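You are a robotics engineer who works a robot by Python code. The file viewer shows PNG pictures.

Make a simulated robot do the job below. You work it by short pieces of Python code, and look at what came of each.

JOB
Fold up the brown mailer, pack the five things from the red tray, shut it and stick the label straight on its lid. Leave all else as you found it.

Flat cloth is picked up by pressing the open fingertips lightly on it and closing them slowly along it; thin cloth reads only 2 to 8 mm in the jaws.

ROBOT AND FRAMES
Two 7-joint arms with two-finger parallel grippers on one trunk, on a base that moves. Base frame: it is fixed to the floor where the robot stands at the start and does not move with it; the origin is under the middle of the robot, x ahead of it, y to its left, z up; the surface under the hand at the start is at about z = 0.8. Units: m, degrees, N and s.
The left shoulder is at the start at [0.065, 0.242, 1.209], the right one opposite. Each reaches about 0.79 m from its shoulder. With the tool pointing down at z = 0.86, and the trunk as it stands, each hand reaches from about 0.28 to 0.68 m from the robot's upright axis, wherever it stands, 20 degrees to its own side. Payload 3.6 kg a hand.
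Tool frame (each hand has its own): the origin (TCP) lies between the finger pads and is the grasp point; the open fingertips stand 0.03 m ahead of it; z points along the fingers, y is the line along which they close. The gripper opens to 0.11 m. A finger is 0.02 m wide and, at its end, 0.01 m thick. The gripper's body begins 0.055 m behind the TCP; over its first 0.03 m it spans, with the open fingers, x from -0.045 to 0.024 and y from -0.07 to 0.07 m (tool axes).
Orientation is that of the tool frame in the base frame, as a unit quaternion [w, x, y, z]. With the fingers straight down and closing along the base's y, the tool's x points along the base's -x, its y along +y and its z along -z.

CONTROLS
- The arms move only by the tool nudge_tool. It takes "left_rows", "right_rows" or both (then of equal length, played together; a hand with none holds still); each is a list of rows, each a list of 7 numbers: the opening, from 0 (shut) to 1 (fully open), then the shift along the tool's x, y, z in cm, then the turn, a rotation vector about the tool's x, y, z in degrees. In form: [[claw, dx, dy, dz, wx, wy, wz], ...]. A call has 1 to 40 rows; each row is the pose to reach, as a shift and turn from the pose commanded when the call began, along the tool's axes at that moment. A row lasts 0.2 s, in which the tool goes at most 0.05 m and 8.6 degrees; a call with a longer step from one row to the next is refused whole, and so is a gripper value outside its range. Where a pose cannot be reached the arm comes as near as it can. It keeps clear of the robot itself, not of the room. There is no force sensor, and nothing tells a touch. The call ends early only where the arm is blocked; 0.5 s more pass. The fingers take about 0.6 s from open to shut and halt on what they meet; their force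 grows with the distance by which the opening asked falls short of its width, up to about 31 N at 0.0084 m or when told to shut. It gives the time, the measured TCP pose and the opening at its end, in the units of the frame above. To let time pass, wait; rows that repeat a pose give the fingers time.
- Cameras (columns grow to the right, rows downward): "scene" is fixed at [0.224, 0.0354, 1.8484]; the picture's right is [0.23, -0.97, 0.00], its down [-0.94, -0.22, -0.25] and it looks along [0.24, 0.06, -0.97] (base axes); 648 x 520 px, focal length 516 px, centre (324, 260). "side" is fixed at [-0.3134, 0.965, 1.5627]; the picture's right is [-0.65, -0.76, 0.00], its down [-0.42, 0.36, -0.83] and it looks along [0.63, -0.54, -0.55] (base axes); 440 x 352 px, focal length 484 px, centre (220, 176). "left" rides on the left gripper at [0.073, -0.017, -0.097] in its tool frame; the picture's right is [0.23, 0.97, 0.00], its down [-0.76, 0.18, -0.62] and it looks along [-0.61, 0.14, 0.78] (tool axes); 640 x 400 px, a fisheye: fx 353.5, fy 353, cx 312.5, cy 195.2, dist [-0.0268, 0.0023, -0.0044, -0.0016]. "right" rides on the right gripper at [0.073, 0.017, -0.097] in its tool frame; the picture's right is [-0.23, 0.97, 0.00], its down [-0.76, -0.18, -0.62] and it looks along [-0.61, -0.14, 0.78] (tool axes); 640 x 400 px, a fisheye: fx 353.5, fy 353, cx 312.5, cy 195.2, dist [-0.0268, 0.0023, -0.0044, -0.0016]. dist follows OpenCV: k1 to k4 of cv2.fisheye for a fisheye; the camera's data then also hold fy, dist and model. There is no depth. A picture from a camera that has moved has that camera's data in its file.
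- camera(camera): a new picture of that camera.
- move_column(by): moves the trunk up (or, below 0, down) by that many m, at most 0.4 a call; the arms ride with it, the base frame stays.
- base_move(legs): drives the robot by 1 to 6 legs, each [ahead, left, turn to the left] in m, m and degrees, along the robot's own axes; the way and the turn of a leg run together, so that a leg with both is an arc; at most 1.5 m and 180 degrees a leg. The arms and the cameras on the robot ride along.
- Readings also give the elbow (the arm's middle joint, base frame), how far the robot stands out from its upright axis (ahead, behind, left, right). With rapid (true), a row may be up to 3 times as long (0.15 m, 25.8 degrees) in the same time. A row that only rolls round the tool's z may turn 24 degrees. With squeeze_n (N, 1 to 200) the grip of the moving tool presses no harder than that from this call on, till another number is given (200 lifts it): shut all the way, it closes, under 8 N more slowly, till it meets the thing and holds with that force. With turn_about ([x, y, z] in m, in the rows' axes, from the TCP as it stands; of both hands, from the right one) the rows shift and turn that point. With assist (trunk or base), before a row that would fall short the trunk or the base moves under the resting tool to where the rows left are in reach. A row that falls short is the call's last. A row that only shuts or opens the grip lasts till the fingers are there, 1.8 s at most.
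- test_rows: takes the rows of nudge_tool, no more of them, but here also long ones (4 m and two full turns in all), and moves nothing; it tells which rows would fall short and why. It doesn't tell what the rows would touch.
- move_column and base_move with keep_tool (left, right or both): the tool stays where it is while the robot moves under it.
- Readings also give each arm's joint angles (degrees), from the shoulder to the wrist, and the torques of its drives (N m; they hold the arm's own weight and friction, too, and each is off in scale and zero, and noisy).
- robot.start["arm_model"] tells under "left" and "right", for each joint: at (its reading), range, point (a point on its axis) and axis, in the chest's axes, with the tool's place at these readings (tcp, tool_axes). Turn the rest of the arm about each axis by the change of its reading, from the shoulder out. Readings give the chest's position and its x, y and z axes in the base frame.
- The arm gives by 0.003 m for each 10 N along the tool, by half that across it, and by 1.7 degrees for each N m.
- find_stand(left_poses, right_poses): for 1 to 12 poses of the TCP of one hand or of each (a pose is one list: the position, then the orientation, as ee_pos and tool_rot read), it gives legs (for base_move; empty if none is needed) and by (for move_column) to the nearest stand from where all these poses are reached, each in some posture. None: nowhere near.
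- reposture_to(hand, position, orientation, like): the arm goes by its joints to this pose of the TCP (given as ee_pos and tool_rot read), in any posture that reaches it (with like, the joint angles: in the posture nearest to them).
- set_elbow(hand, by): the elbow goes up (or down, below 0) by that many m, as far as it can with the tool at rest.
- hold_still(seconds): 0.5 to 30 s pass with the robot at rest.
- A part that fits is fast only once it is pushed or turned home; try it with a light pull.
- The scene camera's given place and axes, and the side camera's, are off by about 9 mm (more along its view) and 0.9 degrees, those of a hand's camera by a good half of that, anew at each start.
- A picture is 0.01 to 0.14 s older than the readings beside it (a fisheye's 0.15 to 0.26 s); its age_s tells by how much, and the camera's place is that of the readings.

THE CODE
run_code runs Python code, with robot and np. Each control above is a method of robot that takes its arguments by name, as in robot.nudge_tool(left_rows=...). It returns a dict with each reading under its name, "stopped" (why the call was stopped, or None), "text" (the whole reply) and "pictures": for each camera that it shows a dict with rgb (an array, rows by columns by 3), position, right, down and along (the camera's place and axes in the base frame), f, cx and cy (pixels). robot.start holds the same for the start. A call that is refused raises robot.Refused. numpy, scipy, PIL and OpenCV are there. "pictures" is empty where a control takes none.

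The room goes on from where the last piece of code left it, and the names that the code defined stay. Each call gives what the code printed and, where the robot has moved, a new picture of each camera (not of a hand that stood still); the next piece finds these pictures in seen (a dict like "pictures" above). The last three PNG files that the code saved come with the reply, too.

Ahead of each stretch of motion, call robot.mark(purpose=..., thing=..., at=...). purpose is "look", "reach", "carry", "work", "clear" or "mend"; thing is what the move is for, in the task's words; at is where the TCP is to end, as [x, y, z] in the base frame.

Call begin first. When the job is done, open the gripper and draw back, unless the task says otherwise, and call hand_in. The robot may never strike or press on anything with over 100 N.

Request:
begin()

```text
The code runs in /workdir/runs/start0.
time: 0.0
left_ee_pos: [0.3267, 0.4673, 0.9944]
left_tool_rot: [-0.001, 0.0, 1.0, 0.001]
left_opening: 0.1101
left_joint angles: [-30.2, 76.7, 40.3, 121.3, 123.0, -120.1, 63.4]
left_joint torques: [5.31, 10.38, 6.09, 0.95, 0.02, -0.06, 0.04]
left_elbow: [0.0495, 0.5477, 1.1512]
right_ee_pos: [0.3455, 0.0433, 1.0208]
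right_tool_rot: [-0.001, 0.0, 1.0, 0.0]
right_opening: 0.1098
right_joint angles: [104.5, 5.7, -96.5, 108.4, 125.4, -98.9, 132.3]
right_joint torques: [14.05, -1.01, 6.35, -2.32, -0.1, 0.06, -0.15]
right_elbow: [0.3757, -0.2433, 1.247]
trunk travel left (down, up): [-0.325, 0.438]
robot x, y, heading: [0.0007, -0.0014, -0.2]
stands out: [0.44, 0.279, 0.618, 0.307]
chest position: [0.0441, 0.0007, 1.2123]
chest axes: [[0.992, 0.0, -0.1263], [0.0, 1.0, -0.0002], [0.1263, 0.0002, 0.992]]
at 0 s; pictures: scene, right, left, side
```

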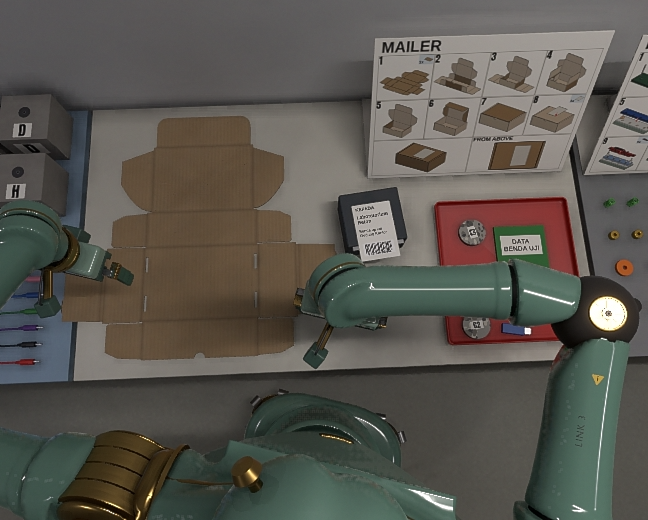

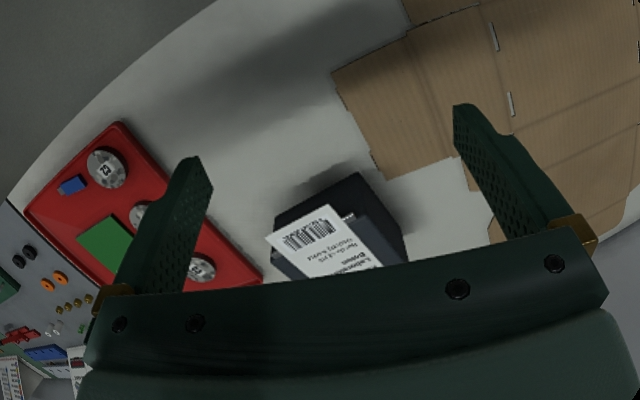

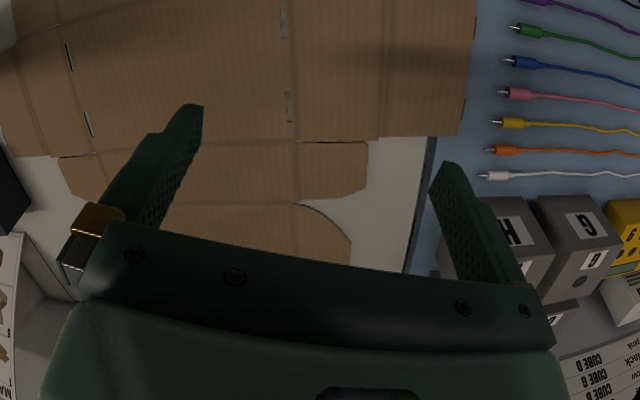

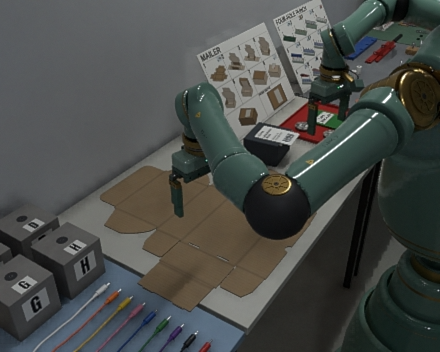

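```python
from PIL import Image
import cv2, json
S=robot.start
print(S.keys())
print(S['text'])
for k,v in S['pictures'].items():
    print(k,{a:(b if a!='rgb' else b.shape) for a,b in v.items()})
print(json.dumps(S['arm_model'],default=lambda o:o.tolist()))
sc=S['pictures']['scene']['rgb']
def crop(im,box,s,name):
    I=Image.fromarray(im).crop(box); I=I.resize((I.width*s,I.height*s),Image.LANCZOS); I.save(name)
crop(sc,(360,20,630,190),5,'a.png')
crop(sc,(50,100,350,380),4,'b.png')
crop(sc,(320,170,600,360),4,'c.png')
```

```text
dict_keys(['stopped', 'text', 'time', 'left_ee_pos', 'left_tool_rot', 'left_opening', 'left_joint angles', 'left_joint torques', 'left_elbow', 'right_ee_pos', 'right_tool_rot', 'right_opening', 'right_joint angles', 'right_joint torques', 'right_elbow', 'trunk travel left (down, up)', 'robot x, y, heading', 'stands out', 'chest position', 'chest axes', 'pictures', 'arm_model'])
time: 0.0
left_ee_pos: [0.3267, 0.4673, 0.9944]
left_tool_rot: [-0.001, 0.0, 1.0, 0.001]
left_opening: 0.1101
left_joint angles: [-30.2, 76.7, 40.3, 121.3, 123.0, -120.1, 63.4]
left_joint torques: [5.31, 10.38, 6.09, 0.95, 0.02, -0.06, 0.04]
left_elbow: [0.0495, 0.5477, 1.1512]
right_ee_pos: [0.3455, 0.0433, 1.0208]
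right_tool_rot: [-0.001, 0.0, 1.0, 0.0]
right_opening: 0.1098
right_joint angles: [104.5, 5.7, -96.5, 108.4, 125.4, -98.9, 132.3]
right_joint torques: [14.05, -1.01, 6.35, -2.32, -0.1, 0.06, -0.15]
right_elbow: [0.3757, -0.2433, 1.247]
trunk travel left (down, up): [-0.325, 0.438]
robot x, y, heading: [0.0007, -0.0014, -0.2]
stands out: [0.44, 0.279, 0.618, 0.307]
chest position: [0.0441, 0.0007, 1.2123]
chest axes: [[0.992, 0.0, -0.1263], [0.0, 1.0, -0.0002], [0.1263, 0.0002, 0.992]]
scene {'position': array([0.224 , 0.0354, 1.8484]), 'right': array([ 0.231, -0.973,  0.   ]), 'down': array([-0.9428, -0.2238, -0.2471]), 'along': array([ 0.2404,  0.0571, -0.969 ]), 'f': 516.0, 'cx': 324.0, 'cy': 260.0, 'age_s': 0.084, 'rgb': (520, 648, 3)}
right {'position': array([0.2736, 0.0613, 1.1184]), 'right': array([ 0.2281,  0.9736, -0.0011]), 'down': array([ 0.7619, -0.1778,  0.6229]), 'along': array([ 0.6062, -0.1429, -0.7823]), 'f': 353.5, 'cx': 312.5, 'cy': 195.2, 'fy': 353.0, 'dist': array([-0.0268,  0.0023, -0.0044, -0.0016]), 'model': 'fisheye', 'age_s': 0.225, 'rgb': (400, 640, 3)}
left {'position': array([0.2526, 0.4515, 1.0926]), 'right': array([-2.285e-01,  9.735e-01, -4.000e-04]), 'down': array([0.7613, 0.1789, 0.6232]), 'along': array([ 0.6068,  0.1421, -0.782 ]), 'f': 353.5, 'cx': 312.5, 'cy': 195.2, 'fy': 353.0, 'dist': array([-0.0268,  0.0023, -0.0044, -0.0016]), 'model': 'fisheye', 'age_s': 0.213, 'rgb': (400, 640, 3)}
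side {'position': array([-0.3134,  0.965 ,  1.5627]), 'right': array([-0.6532, -0.7572,  0.    ]), 'down': array([-0.4183,  0.3608, -0.8336]), 'along': array([ 0.6312, -0.5445, -0.5524]), 'f': 483.6, 'cx': 220.0, 'cy': 176.0, 'age_s': 0.093, 'rgb': (352, 440, 3)}
{"left": {"at": [-30.24, 76.7, 40.32, 121.33, 123.0, -120.09, 63.43], "range": [[-66.0, 170.0], [-23.0, 147.0], [-147.0, 147.0], [2.0, 144.0], [-164.0, 164.0], [-164.0, 164.0], [-172.0, 172.0]], "point": [[0.0195, 0.1734, 0.0003], [0.0195, 0.2414, 0.0003], [0.0086, 0.3325, -0.0183], [0.0118, 0.5494, -0.057], [0.1061, 0.541, -0.0374], [0.2811, 0.4668, 0.0097], [0.288, 0.4668, -0.0449]], "axis": [[0.0, -1.0, -0.0002], [0.8641, 0.0001, -0.5033], [0.1158, -0.9732, 0.1986], [0.1858, -0.1752, -0.9669], [-0.8937, 0.3788, -0.2403], [-0.8312, -0.3879, 0.3984], [-0.1262, -0.0002, 0.992]], "slides": [false, false, false, false, false, false, false], "tcp": [0.3051, 0.4668, -0.1788], "tool_axes": [[-0.992, -0.0005, -0.1262], [-0.0005, 1.0, 0.0002], [0.1262, 0.0002, -0.992]]}, "right": {"at": [104.5, 5.67, -96.46, 108.37, 125.36, -98.92, 132.29], "range": [[-66.0, 170.0], [-23.0, 147.0], [-147.0, 147.0], [2.0, 144.0], [-164.0, 164.0], [-164.0, 164.0], [-172.0, 172.0]], "point": [[0.0195, -0.174, 0.0002], [0.0195, -0.242, 0.0002], [0.1096, -0.2512, 0.0235], [0.3236, -0.244, 0.0756], [0.3342, -0.1483, 0.0671], [0.2976, 0.0416, 0.0361], [0.3046, 0.0416, -0.0185]], "axis": [[0.0, -1.0, -0.0002], [0.2509, 0.0002, -0.968], [0.9633, -0.0988, 0.2496], [-0.2385, 0.1117, 0.9647], [-0.1867, 0.9695, -0.1585], [0.6991, 0.5828, -0.4142], [0.1274, 0.0005, -0.9918]], "slides": [false, false, false, false, false, false, false], "tcp": [0.3218, 0.0417, -0.1524], "tool_axes": [[-0.9918, 0.0001, -0.1274], [0.0001, 1.0, 0.0005], [0.1274, 0.0005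, -0.9918]]}}
at 0 s; pictures: a.png, b.png, c.png
```

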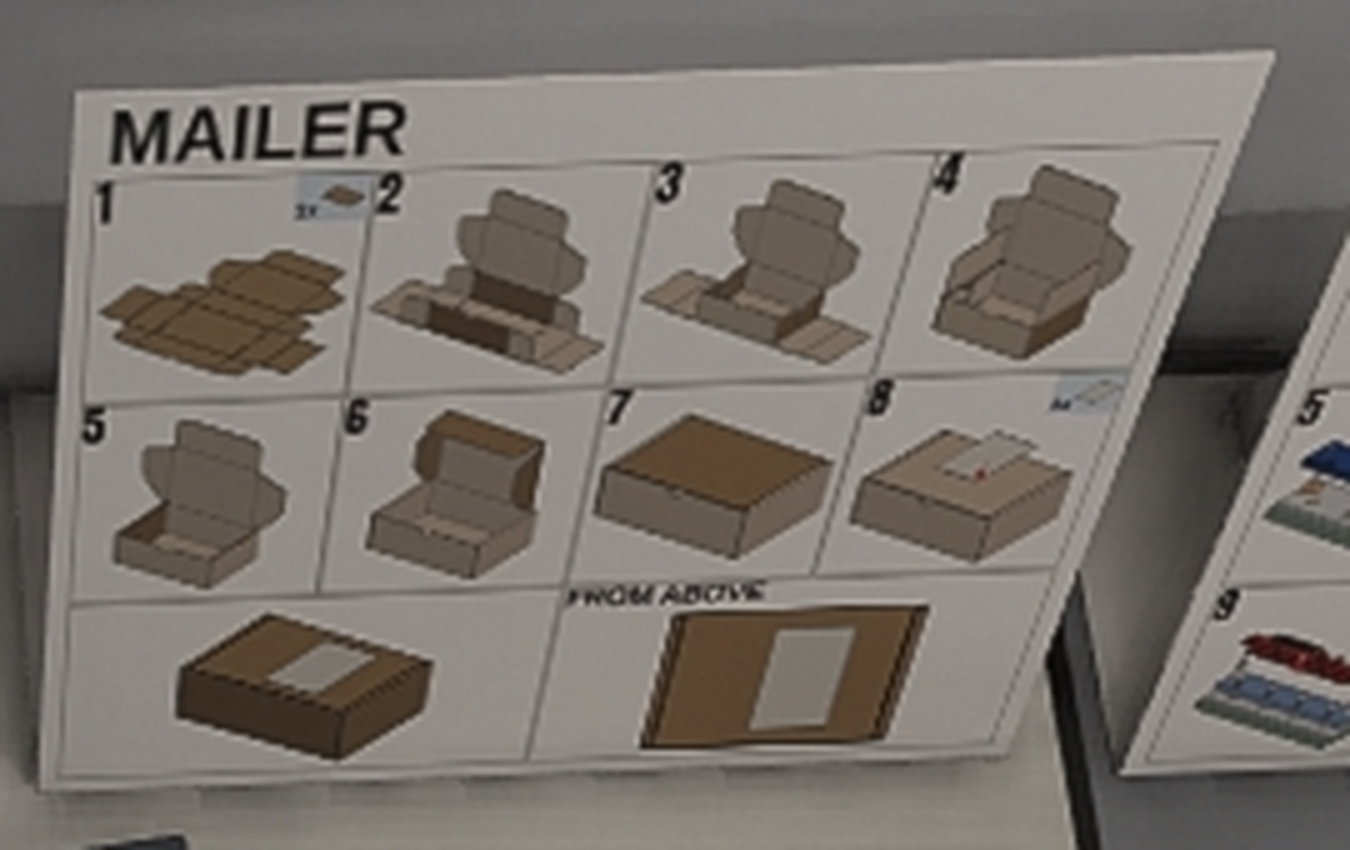

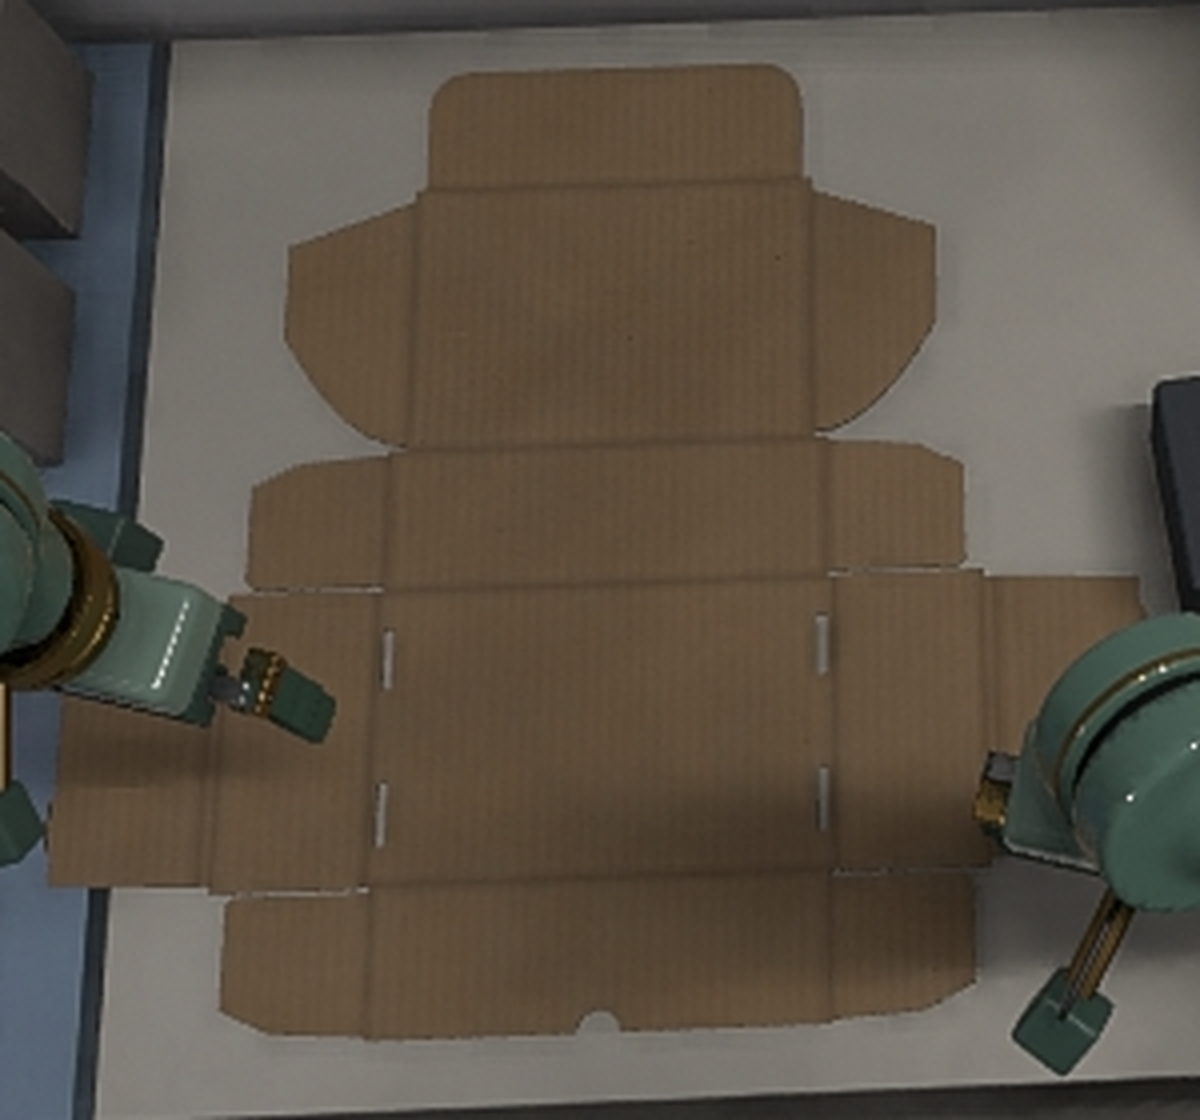

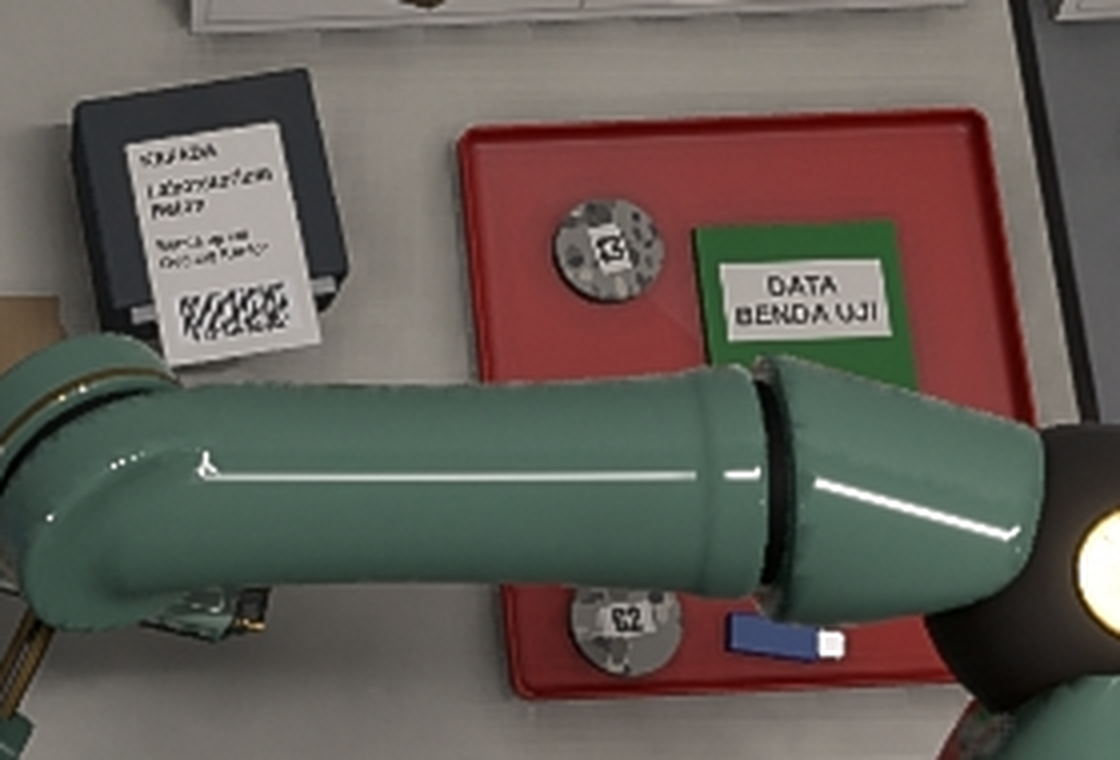

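```python
from scipy.spatial.transform import Rotation as R, Slerp
np.set_printoptions(precision=4,suppress=True,linewidth=160)
def ray(c,u,v):
    x=(u-c['cx'])/c['f']; y=(v-c['cy'])/c.get('fy',c['f'])
    if c.get('model')=='fisheye':
        td=np.hypot(x,y); k=c['dist']; t=td
        for _ in range(20):
            t=td/(1+k[0]*t**2+k[1]*t**4+k[2]*t**6+k[3]*t**8)
        s=np.sin(t)/td if td>1e-9 else 1
        d=np.array([x*s,y*s,np.cos(t)])
    else: d=np.array([x,y,1.]); d/=np.linalg.norm(d)
    return d[0]*np.array(c['right'])+d[1]*np.array(c['down'])+d[2]*np.array(c['along'])
def bp(c,u,v,z):
    d=ray(c,u,v); p=np.array(c['position']); return p+d*(z-p[2])/d[2]
def proj(c,P):
    P=np.asarray(P,float); q=P-np.array(c['position'])
    x=q@np.array(c['right']);y=q@np.array(c['down']);z=q@np.array(c['along'])
    if c.get('model')=='fisheye':
        r=np.hypot(x,y); t=np.arctan2(r,z); k=c['dist']
        td=t*(1+k[0]*t**2+k[1]*t**4+k[2]*t**6+k[3]*t**8); s=td/np.maximum(r,1e-9)
        return np.stack([c['cx']+c['f']*x*s,c['cy']+c['fy']*y*s],-1)
    return np.stack([c['cx']+c['f']*x/z,c['cy']+c['f']*y/z],-1)
def tri(obs):
    A=np.zeros((3,3));b=np.zeros(3)
    for c,u,v in obs:
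        d=ray(c,u,v);M=np.eye(3)-np.outer(d,d);A+=M;b+=M@np.array(c['position'])
    P=np.linalg.solve(A,b)
    return P,[np.round(proj(c,P)-[u,v],1) for c,u,v in obs]
P0=S['pictures']
crop(P0['left']['rgb'],(0,0,500,260),3,'a.png')
crop(P0['right']['rgb'],(240,0,640,280),4,'b.png')
crop(P0['side']['rgb'],(80,100,340,330),5,'c.png')
sc0=P0['scene']
pts={'base FL':(370,890),'base FR':(833,873),'base BL':(385,592),'base BR':(830,573),'back top L':(392,452),'back top R':(826,436),'lid L':(418,193),'lid R':(810,180),'tuck':(620,68),'front L':(366,1038),'front R':(833,1022),'sideL F':(210,893),'sideL B':(230,597),'inL F':(50,885),'sideR B':(983,570),'inR B':(1138,577),'earBL':(248,588),'earBR':(965,565),'earFL':(226,898),'earFR':(975,872),'wingL':(290,246),'wingL2':(285,338),'wingR':(935,228),'wingR2':(935,320),'slot LB':(388,660),'slot LF':(381,815),'slot RB':(822,643),'slot RF':(823,798),'tblFL':(100,1110),'tblFR':(1190,1078),'tblBL':(172,42),'tblBR':(1190,6)}
for k,(u,v) in pts.items(): print(k,bp(sc0,50+u/4-.5,100+v/4-.5,0.8))
```

```text
base FL [0.2719 0.4274 0.8   ]
base FR [0.3347 0.2005 0.8   ]
base BL [0.4237 0.4694 0.8   ]
base BR [0.488  0.2437 0.8   ]
back top L [0.499  0.4902 0.8   ]
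back top R [0.5616 0.2659 0.8   ]
lid L [0.6471 0.5238 0.8   ]
lid R [0.705  0.3142 0.8   ]
tuck [0.747  0.4368 0.8   ]
front L [0.2009 0.4059 0.8   ]
front R [0.2624 0.1809 0.8   ]
sideL F [0.2517 0.5061 0.8   ]
sideL B [0.4022 0.548  0.8   ]
inL F [0.2367 0.5866 0.8   ]
sideR B [0.5083 0.1654 0.8   ]
inR B [0.5235 0.0848 0.8   ]
earBL [0.4091 0.5404 0.8   ]
earBR [0.5088 0.1754 0.8   ]
earFL [0.2511 0.4973 0.8   ]
earFR [0.3519 0.1302 0.8   ]
wingL [0.6004 0.5825 0.8   ]
wingL2 [0.5481 0.5675 0.8   ]
wingR [0.693  0.2393 0.8   ]
wingR2 [0.64   0.2257 0.8   ]
slot LB [0.3889 0.4563 0.8   ]
slot LF [0.3099 0.4341 0.8   ]
slot RB [0.4502 0.2378 0.8   ]
slot RF [0.3709 0.2157 0.8   ]
tblFL [0.137  0.5231 0.8   ]
tblFR [0.2769 0.001  0.8   ]
tblBL [0.7041 0.6883 0.8   ]
tblBR [0.8595 0.1325 0.8   ]
at 0 s; pictures: a.png, b.png, c.png
```

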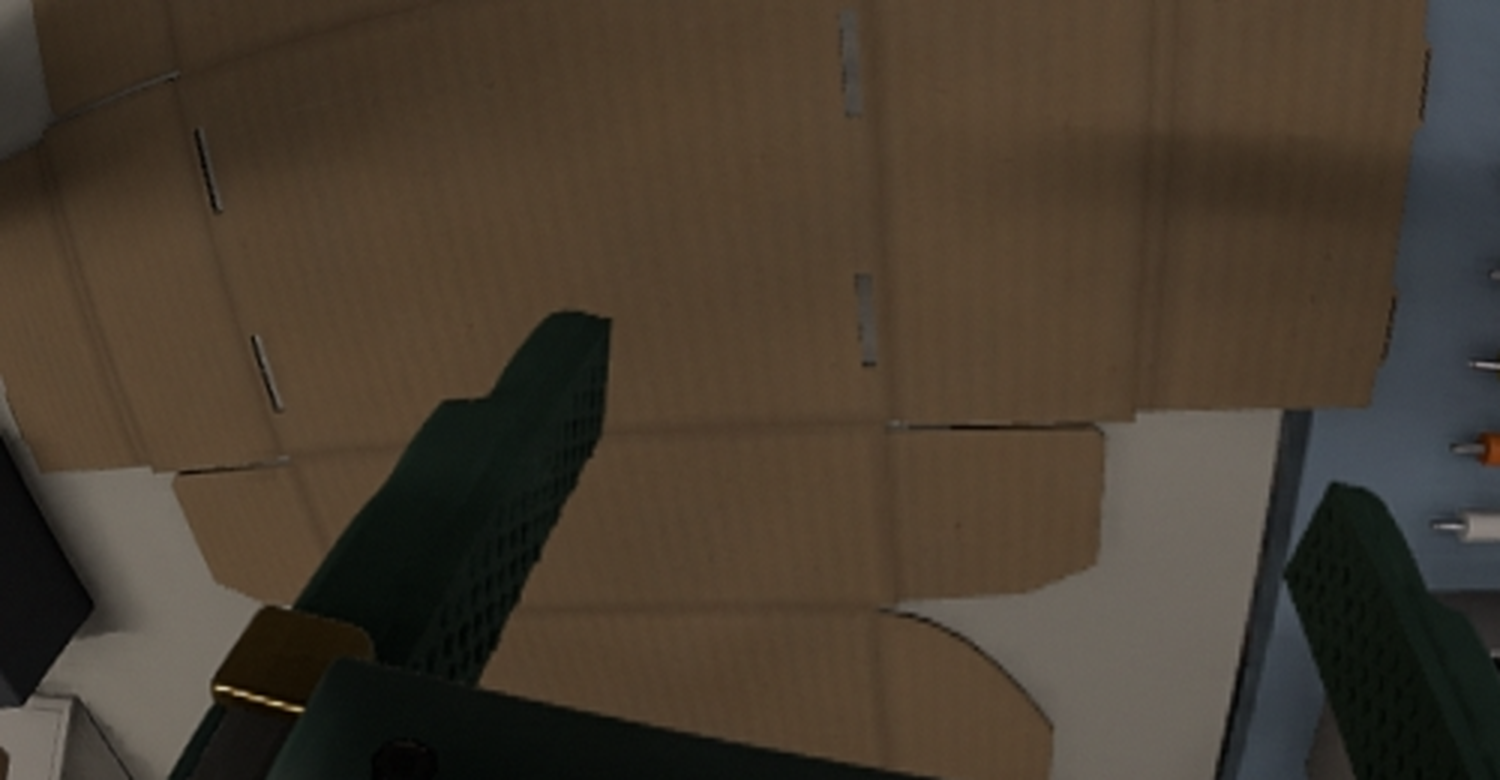

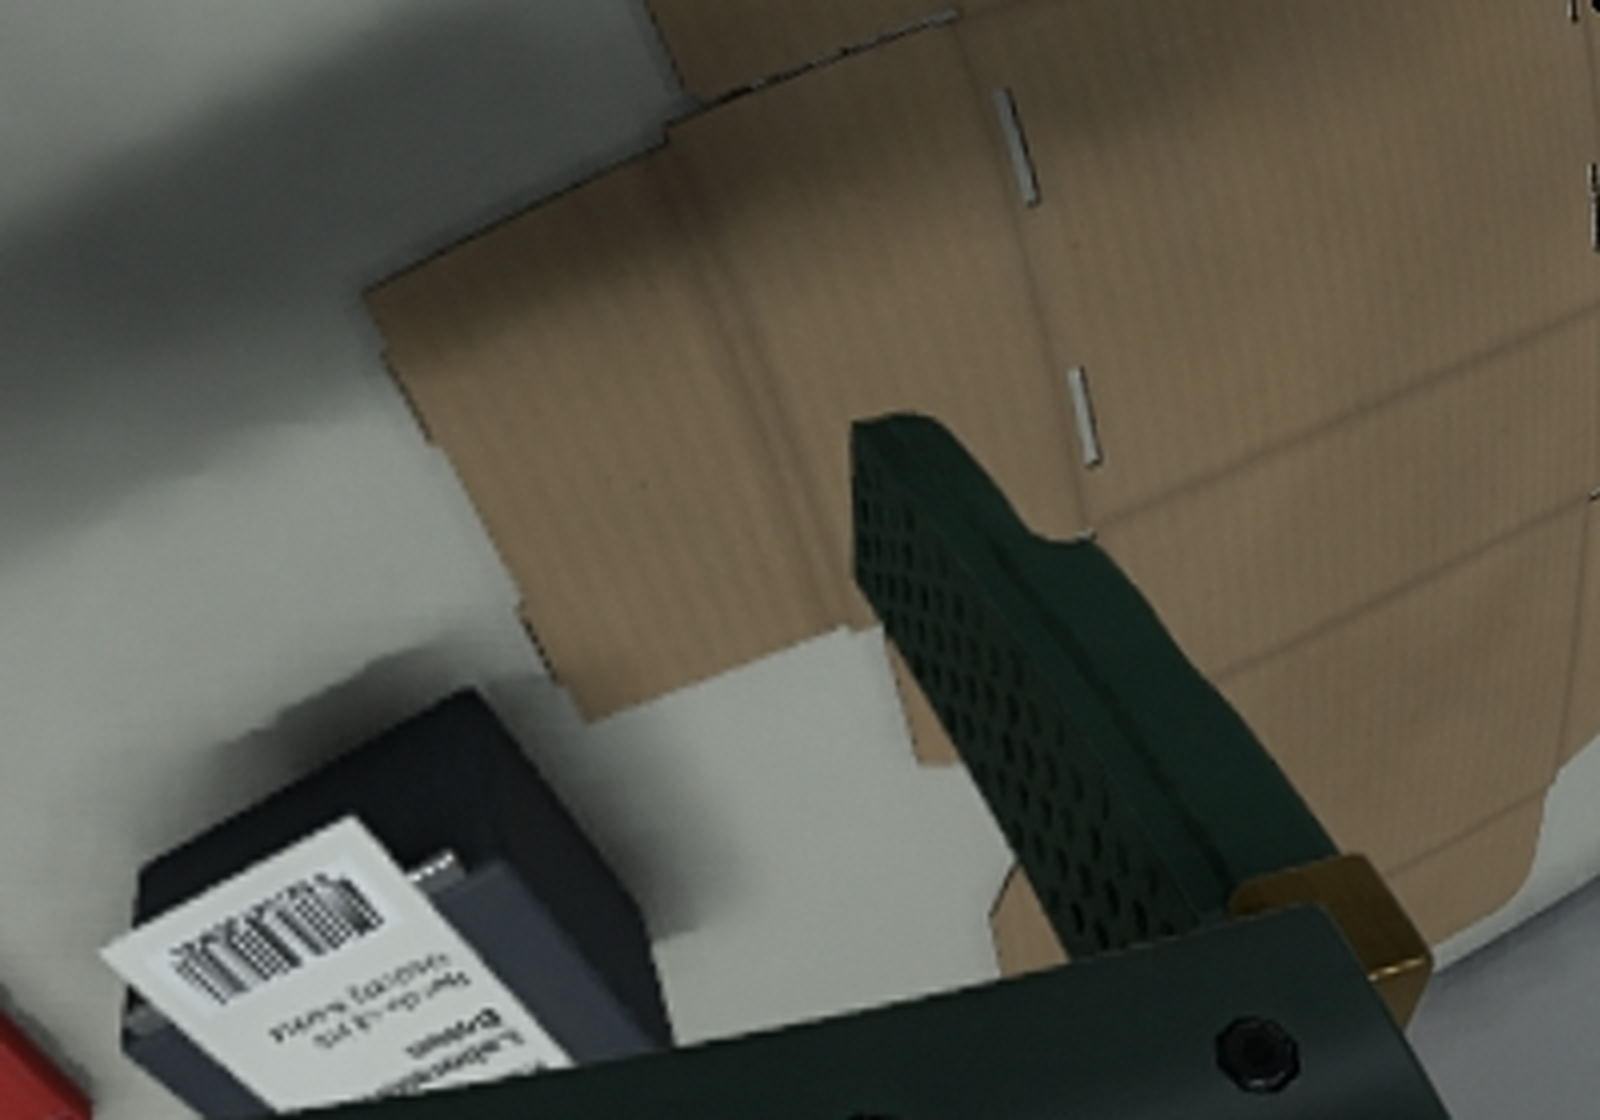

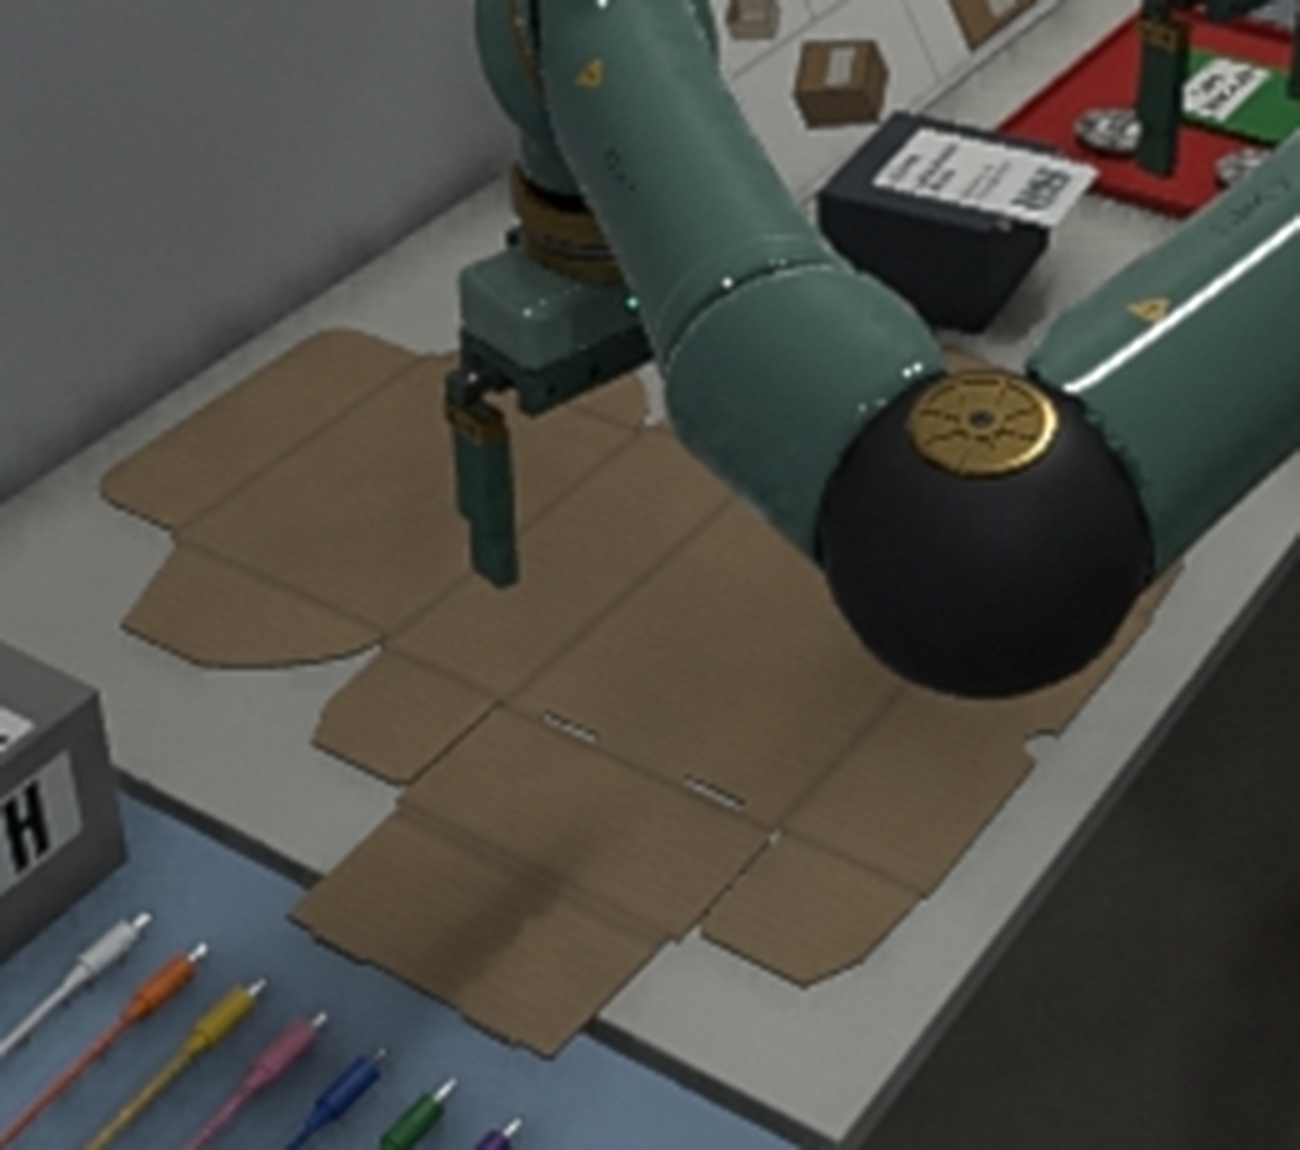

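```python
def S4(u,v): return (P0['scene'],50+u/4-.5,100+v/4-.5)
def L3(u,v): return (P0['left'],u/3-.5,v/3-.5)
def R4(u,v): return (P0['right'],240+u/4-.5,v/4-.5)
def D5(u,v): return (P0['side'],80+u/5-.5,100+v/5-.5)
O={'slotRF_f':[S4(823,767+62),L3(199,130),R4(1000,90)],
'slotRF_b':[S4(823,767),L3(218,211),R4(1033,205)],
'slotRB_f':[S4(822,672),L3(256,336),R4(1075,369)],
'slotRB_b':[S4(822,614),L3(280,411),R4(1093,464)],
'slotLF_f':[S4(380,846),L3(848,10),D5(742,803)],
'slotLF_b':[S4(382,784),L3(853,117),D5(688,778)],
'slotLB_f':[S4(387,689),L3(863,274),D5(597,739)],
'slotLB_b':[S4(389,630),L3(869,365),D5(546,714)],
'baseBL':[S4(383,591),L3(890,425),D5(502,704)],
'baseFR':[S4(835,872),L3(178,75),R4(957,13)],
'baseBR':[S4(831,573),L3(288,458),R4(1095,535)],
'inR_B':[S4(1138,577),L3(42,472),R4(589,722)],
'sideR_B':[S4(983,569),L3(153,473),R4(851,633)],
'sideL_B':[S4(230,596),L3(1136,421),D5(396,800)],
'inL_B':[L3(1370,406),D5(289,916)],
'inL_F':[S4(49,885),D5(551,1057)],
'earBL':[S4(252,488),L3(1097,564),D5(314,742)],
'earBR':[S4(964,464),L3(216,580),R4(918,765)],
'backtopL':[S4(392,452),L3(897,603),D5(385,645)],
'wingL2':[S4(285,338),L3(1053,728),D5(203,663)],
'wingL1':[S4(290,246),D5(121,627)],
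'earFL':[S4(221,1010),D5(805,987)],
'frontL':[S4(366,1038),D5(927,897)],
'baseFL':[S4(369,890),D5(778,832)],
'notchL':[S4(578,1033),D5(1035,762)],
'lidL':[S4(418,193),D5(176,538)],
}
for k,o in O.items():
    P,e=tri(o); print(k,P,e)
for k in ['slotRF_f','slotRB_b','slotLF_f','slotLB_b','inR_B','sideL_B']:
    print(k,[bp(c,u,v,0.8)[:2] for c,u,v in O[k]])
```

```text
slotRF_f [0.3548 0.2171 0.7897] [array([-2.1,  0.4]), array([-1. ,  1.9]), array([-3.4, -0.1])]
slotRF_b [0.3858 0.2251 0.7902] [array([-1.9,  0.6]), array([-0.9,  2.8]), array([-3.2, -0.7])]
slotRB_f [0.4347 0.2387 0.7899] [array([-1.7,  0.8]), array([-0.6,  2.9]), array([-2.9, -0.7])]
slotRB_b [0.4655 0.2465 0.7899] [array([-1.5,  0.7]), array([-0.5,  2.7]), array([-2.5, -0.7])]
slotLF_f [0.2913 0.4299 0.7995] [array([-0.6,  1.5]), array([-6.8, -3.5]), array([-3.4, -0.1])]
slotLF_b [0.3212 0.4379 0.8   ] [array([-0.4,  2.1]), array([-6.2, -3.7]), array([-3.8, -0.5])]
slotLB_f [0.3694 0.4513 0.7992] [array([-0.3,  2.2]), array([-5. , -2.2]), array([-3.2, -0.6])]
slotLB_b [0.3988 0.4592 0.8002] [array([-0.2,  2.7]), array([-4.7, -1.6]), array([-3.4, -0.8])]
baseBL [0.4188 0.4698 0.7992] [array([-0.3,  2.5]), array([-4.7, -1.6]), array([-3.2, -0.8])]
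baseFR [0.3346 0.2063 0.7888] [array([-2.6,  0.4]), array([-1.3,  1.8]), array([-4.2,  0.3])]
baseBR [0.4878 0.2478 0.7908] [array([-1.6,  0.9]), array([-0.4,  3.8]), array([-3. , -1.4])]
inR_B [0.5253 0.0878 0.7858] [array([-1.3,  0.7]), array([0.1, 3.5]), array([-3.1, -1.9])]
sideR_B [0.5098 0.1692 0.788 ] [array([-1.2,  0.8]), array([-0. ,  3.1]), array([-2.6, -1.2])]
sideL_B [0.3969 0.5458 0.8014] [array([-0.1,  2.7]), array([-3.6, -2.2]), array([-3.3, -1.4])]
inL_B [0.3648 0.6199 0.8036] [array([-1. , -6.1]), array([-2.2, -1.8])]
inL_F [0.2318 0.5826 0.8006] [array([1.1, 2.8]), array([-2.8, -1.1])]
earBL [0.4552 0.5525 0.8013] [array([0.5, 3.3]), array([-2.6, -1.2]), array([-3.5, -1.6])]
earBR [0.5647 0.1931 0.7879] [array([-1. ,  0.9]), array([0.1, 3.5]), array([-2.3, -1.5])]
backtopL [0.4918 0.4876 0.7995] [array([0.2, 3.4]), array([-4. ,  0.2]), array([-3.4, -0.8])]
wingL2 [0.5395 0.5623 0.8007] [array([0.8, 4. ]), array([-2.5,  0.1]), array([-3.6, -1.5])]
wingL1 [0.5934 0.5762 0.7984] [array([1.9, 3.8]), array([-3.1, -1.8])]
earFL [0.1929 0.4785 0.7983] [array([0.8, 2.5]), array([-2.4, -0.9])]
frontL [0.1963 0.4034 0.7979] [array([0.8, 2.6]), array([-2.4, -0.8])]
baseFL [0.2677 0.4254 0.7981] [array([0.8, 2.4]), array([-2.1, -0.8])]
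notchL [0.2243 0.3023 0.7959] [array([0.6, 2. ]), array([-1.7, -0.5])]
lidL [0.6399 0.5176 0.7983] [array([1.9, 3.8]), array([-3. , -1.7])]
slotRF_f [array([0.3553, 0.2114]), array([0.3493, 0.2266]), array([0.3526, 0.216 ])]
slotRB_b [array([0.4654, 0.2419]), array([0.4548, 0.2545]), array([0.4608, 0.2443])]
slotLF_f [array([0.2946, 0.4295]), array([0.2931, 0.4359]), array([0.2857, 0.4246])]
slotLB_b [array([0.4044, 0.4608]), array([0.3996, 0.4638]), array([0.3915, 0.4547])]
inR_B [array([0.5235, 0.0848]), array([0.5068, 0.1064]), array([0.518 , 0.0899])]
sideL_B [array([0.4027, 0.5482]), array([0.399 , 0.5504]), array([0.3895, 0.542 ])]
at 0 s; pictures: none, as the robot has not moved
```

```python
from scipy.optimize import least_squares
def qR(q): return R.from_quat([q[1],q[2],q[3],q[0]]).as_matrix()
def Rq(M):
    q=R.from_matrix(M).as_quat(); return [q[3],q[0],q[1],q[2]]
def corr(c,d):
    # d: 3 shift (camera axes, m), 3 rotvec (camera axes, rad)
    M=np.array([c['right'],c['down'],c['along']]).T
    M2=M@R.from_rotvec(d[3:]).as_matrix()
    o=dict(c); o['position']=np.array(c['position'])+M@d[:3]; o['right'],o['down'],o['along']=M2.T
    return o
names=['scene','side','left','right']
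def nm(c): return [n for n in names if P0[n] is c][0]
keys=list(O)
def res(x,flat=True):
    cams={n:corr(P0[n],x[6*i:6*i+6]) for i,n in enumerate(names)}
    r=[]
    for i,n in enumerate(names):
        s=(0.006,0.009) if i<2 else (0.003,0.005)
        r+=list(x[6*i:6*i+3]/s[0])+list(x[6*i+3:6*i+6]/s[1])
    z=x[24]
    for j,k in enumerate(keys):
        P=np.array([x[25+3*j],x[26+3*j],z+x[27+3*j]])
        r.append(x[27+3*j]/(0.0002 if k.startswith(('slot','base')) else 0.005))
        for c,u,v in O[k]: r+=list((proj(cams[nm(c)],P)-[u,v])/0.4)
    return np.array(r)
x0=np.r_[np.zeros(24),0.795,np.concatenate([np.r_[tri(O[k])[0][:2],0] for k in keys])]
s=least_squares(res,x0,loss='soft_l1');x=s.x
print(x[:24].reshape(4,6)*[1e3,1e3,1e3,57.3,57.3,57.3],x[24],np.sqrt(np.mean(s.fun**2)))
for j,k in enumerate(keys): print(k,x[25+3*j:28+3*j])
CC={n:x[6*i:6*i+6].copy() for i,n in enumerate(names)}
a=Image.fromarray(P0['left']['rgb']).crop((90,90,230,240)).resize((700,750),Image.LANCZOS)
b=Image.fromarray(P0['right']['rgb']).crop((100,140,240,290)).resize((700,750),Image.LANCZOS)
im=np.hstack([np.array(a),np.array(b)]).astype(float)
Image.fromarray((255*(im/255)**0.5).astype(np.uint8)).save('a.png')
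im=np.array(Image.fromarray(P0['side']['rgb']).crop((140,60,380,230)).resize((1440,1020),Image.LANCZOS)).astype(float)
Image.fromarray((255*(im/255)**0.6).astype(np.uint8)).save('b.png')
```

```text
[[-5.0682 -1.9192 13.1014 -0.3464  0.0294  0.2825]
 [-4.9324 -2.5721 -5.791  -0.0986 -0.2231  0.5651]
 [-0.8723  0.8159 -4.3594 -0.0337 -0.31   -0.5994]
 [-1.2407 -1.3659  2.522  -0.0055  0.0275 -0.1263]] 0.7963597375068364 0.5207917202657882
slotRF_f [0.3527 0.2148 0.    ]
slotRF_b [0.3833 0.2227 0.    ]
slotRB_f [ 0.4312  0.2361 -0.    ]
slotRB_b [ 0.4616  0.2439 -0.    ]
slotLF_f [0.2935 0.4313 0.    ]
slotLF_b [0.3243 0.4393 0.    ]
slotLB_f [ 0.3724  0.4525 -0.    ]
slotLB_b [0.4025 0.4606 0.    ]
baseBL [ 0.4225  0.4715 -0.    ]
baseFR [ 0.3326  0.2046 -0.    ]
baseBR [0.4838 0.2453 0.    ]
inR_B [ 0.5184  0.0887 -0.    ]
sideR_B [ 0.5044  0.1678 -0.0003]
sideL_B [0.4009 0.5487 0.0005]
inL_B [0.3724 0.6252 0.0011]
inL_F [0.2365 0.5874 0.0002]
earBL [0.4599 0.555  0.0007]
earBR [ 0.5586  0.1915 -0.001 ]
backtopL [0.4955 0.4895 0.0002]
wingL2 [0.544  0.5648 0.0011]
wingL1 [ 0.5965  0.5802 -0.    ]
earFL [ 0.1969  0.4834 -0.0018]
frontL [ 0.1998  0.4086 -0.0017]
baseFL [ 0.2709  0.4302 -0.    ]
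notchL [ 0.2268  0.3077 -0.003 ]
lidL [0.6422 0.5215 0.0004]
at 0 s; pictures: a.png, b.png
```

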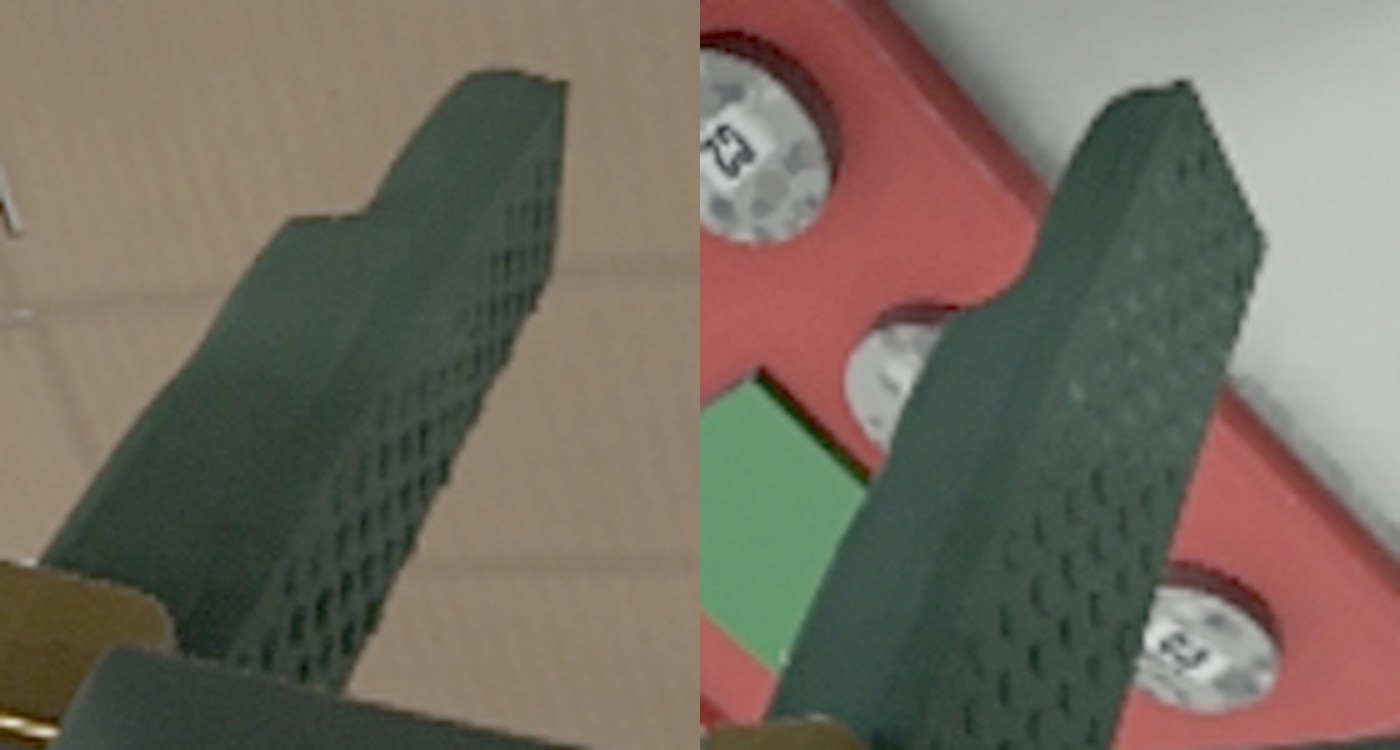

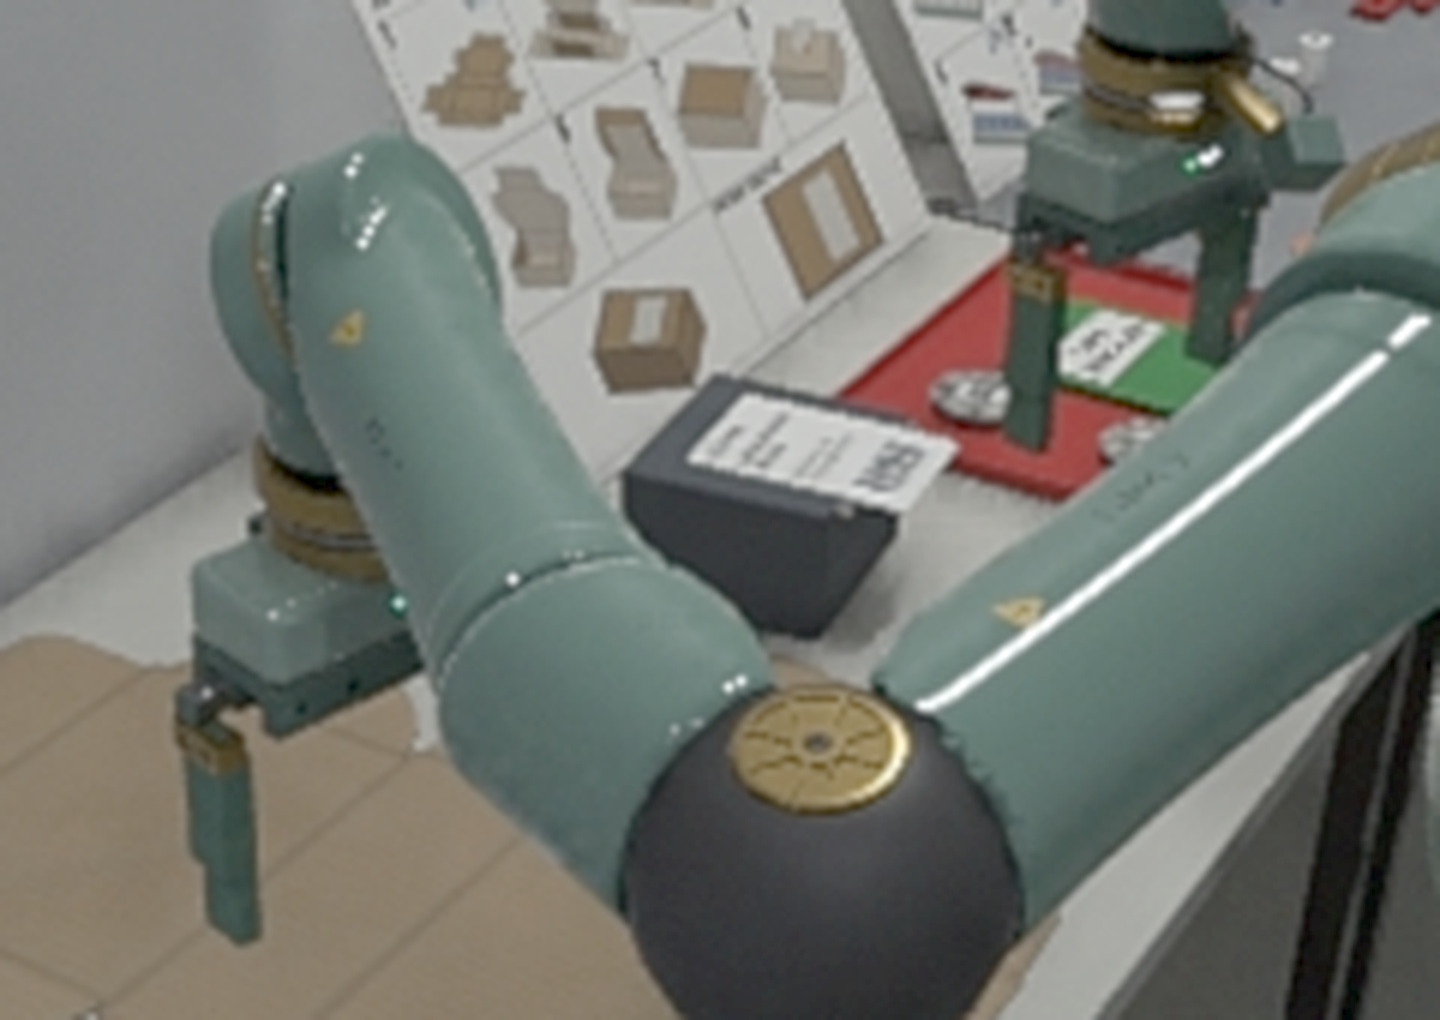

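```python
from PIL import ImageDraw
def Rz(d): return R.from_euler('z',d,degrees=True).as_matrix()
def Ry(d): return R.from_euler('y',d,degrees=True).as_matrix()
def Rx(d): return R.from_euler('x',d,degrees=True).as_matrix()
BX={'o':np.array([0.3777,0.3376,0.7935]),'h':15.1}
def W(p): return BX['o']+np.asarray(p,float)@Rz(BX['h']).T
def Bf(p): return (np.asarray(p,float)-BX['o'])@Rz(BX['h'])
def cam(n,src=None): return corr((src or seen)[n],CC[n])
def rect(c,xr,yr,z=0.003,s=2000,grid=0.02,gamma=0.7):
    H=int((xr[1]-xr[0])*s);Wd=int((yr[1]-yr[0])*s)
    X=xr[1]-(np.arange(H)+.5)/s;Y=yr[1]-(np.arange(Wd)+.5)/s
    XX,YY=np.meshgrid(X,Y,indexing='ij')
    uv=proj(c,W(np.stack([XX,YY,np.full_like(XX,z)],-1))).astype(np.float32)
    im=cv2.remap(c['rgb'],uv[...,0],uv[...,1],cv2.INTER_CUBIC)
    im=(255*(im/255.)**gamma).astype(np.uint8)
    I=Image.fromarray(im);d=ImageDraw.Draw(I,'RGBA')
    if grid:
        for k in range(int(np.ceil(xr[0]/grid)),int(xr[1]/grid)+1):
            v=(xr[1]-k*grid)*s; d.line([(0,v),(Wd,v)],fill=(0,255,255,50)); d.text((2,v),str(round(k*grid*1000)),fill=(255,255,0,255))
        for k in range(int(np.ceil(yr[0]/grid)),int(yr[1]/grid)+1):
            u=(yr[1]-k*grid)*s; d.line([(u,0),(u,H)],fill=(0,255,255,50)); d.text((u,2),str(round(k*grid*1000)),fill=(255,255,0,255))
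    return I
rect(cam('scene',P0),(-0.24,0.42),(-0.36,0.34),s=2000).save('a.png')
rect(cam('left',P0),(-0.1,0.22),(-0.14,0.32),s=3000).save('b.png')
rect(cam('scene',P0),(-0.5,0.42),(-0.85,0.1),s=1400,grid=0.05).save('c.png')
for j,k in enumerate(keys): print(k,Bf([x[25+3*j],x[26+3*j],0.7935])[:2]*1000)
print('robot',Bf([0,0,0]))
```

```text
slotRF_f [ -56.1101 -112.0717]
slotRF_b [ -24.5578 -112.3956]
slotRB_f [  25.196  -111.9161]
slotRB_b [  56.5904 -112.2719]
slotLF_f [-56.8958 112.3878]
slotLF_b [-25.0183 112.1342]
slotLB_f [ 24.8044 112.2876]
slotLB_b [ 56.0186 112.2486]
baseBL [ 78.094 117.591]
baseFR [ -78.1855 -116.6658]
baseBR [  78.4262 -116.7236]
inR_B [  71.0446 -276.95  ]
sideR_B [  78.1426 -196.9209]
sideL_B [ 77.4339 197.8009]
inL_B [ 69.8123 279.0307]
inL_F [-71.2547 277.9683]
earBL [135.9468 188.4895]
earBR [ 136.5566 -188.2115]
backtopL [153.3418 115.9778]
wingL2 [219.7297 176.0746]
wingL1 [274.4497 177.1922]
earFL [-136.5919  187.8974]
frontL [-153.2589  114.9037]
baseFL [-79.0437 117.1966]
notchL [-153.445    10.4381]
lidL [303.284 108.663]
robot [-0.4526 -0.2276 -0.7935]
at 0 s; pictures: a.png, b.png, c.png
```

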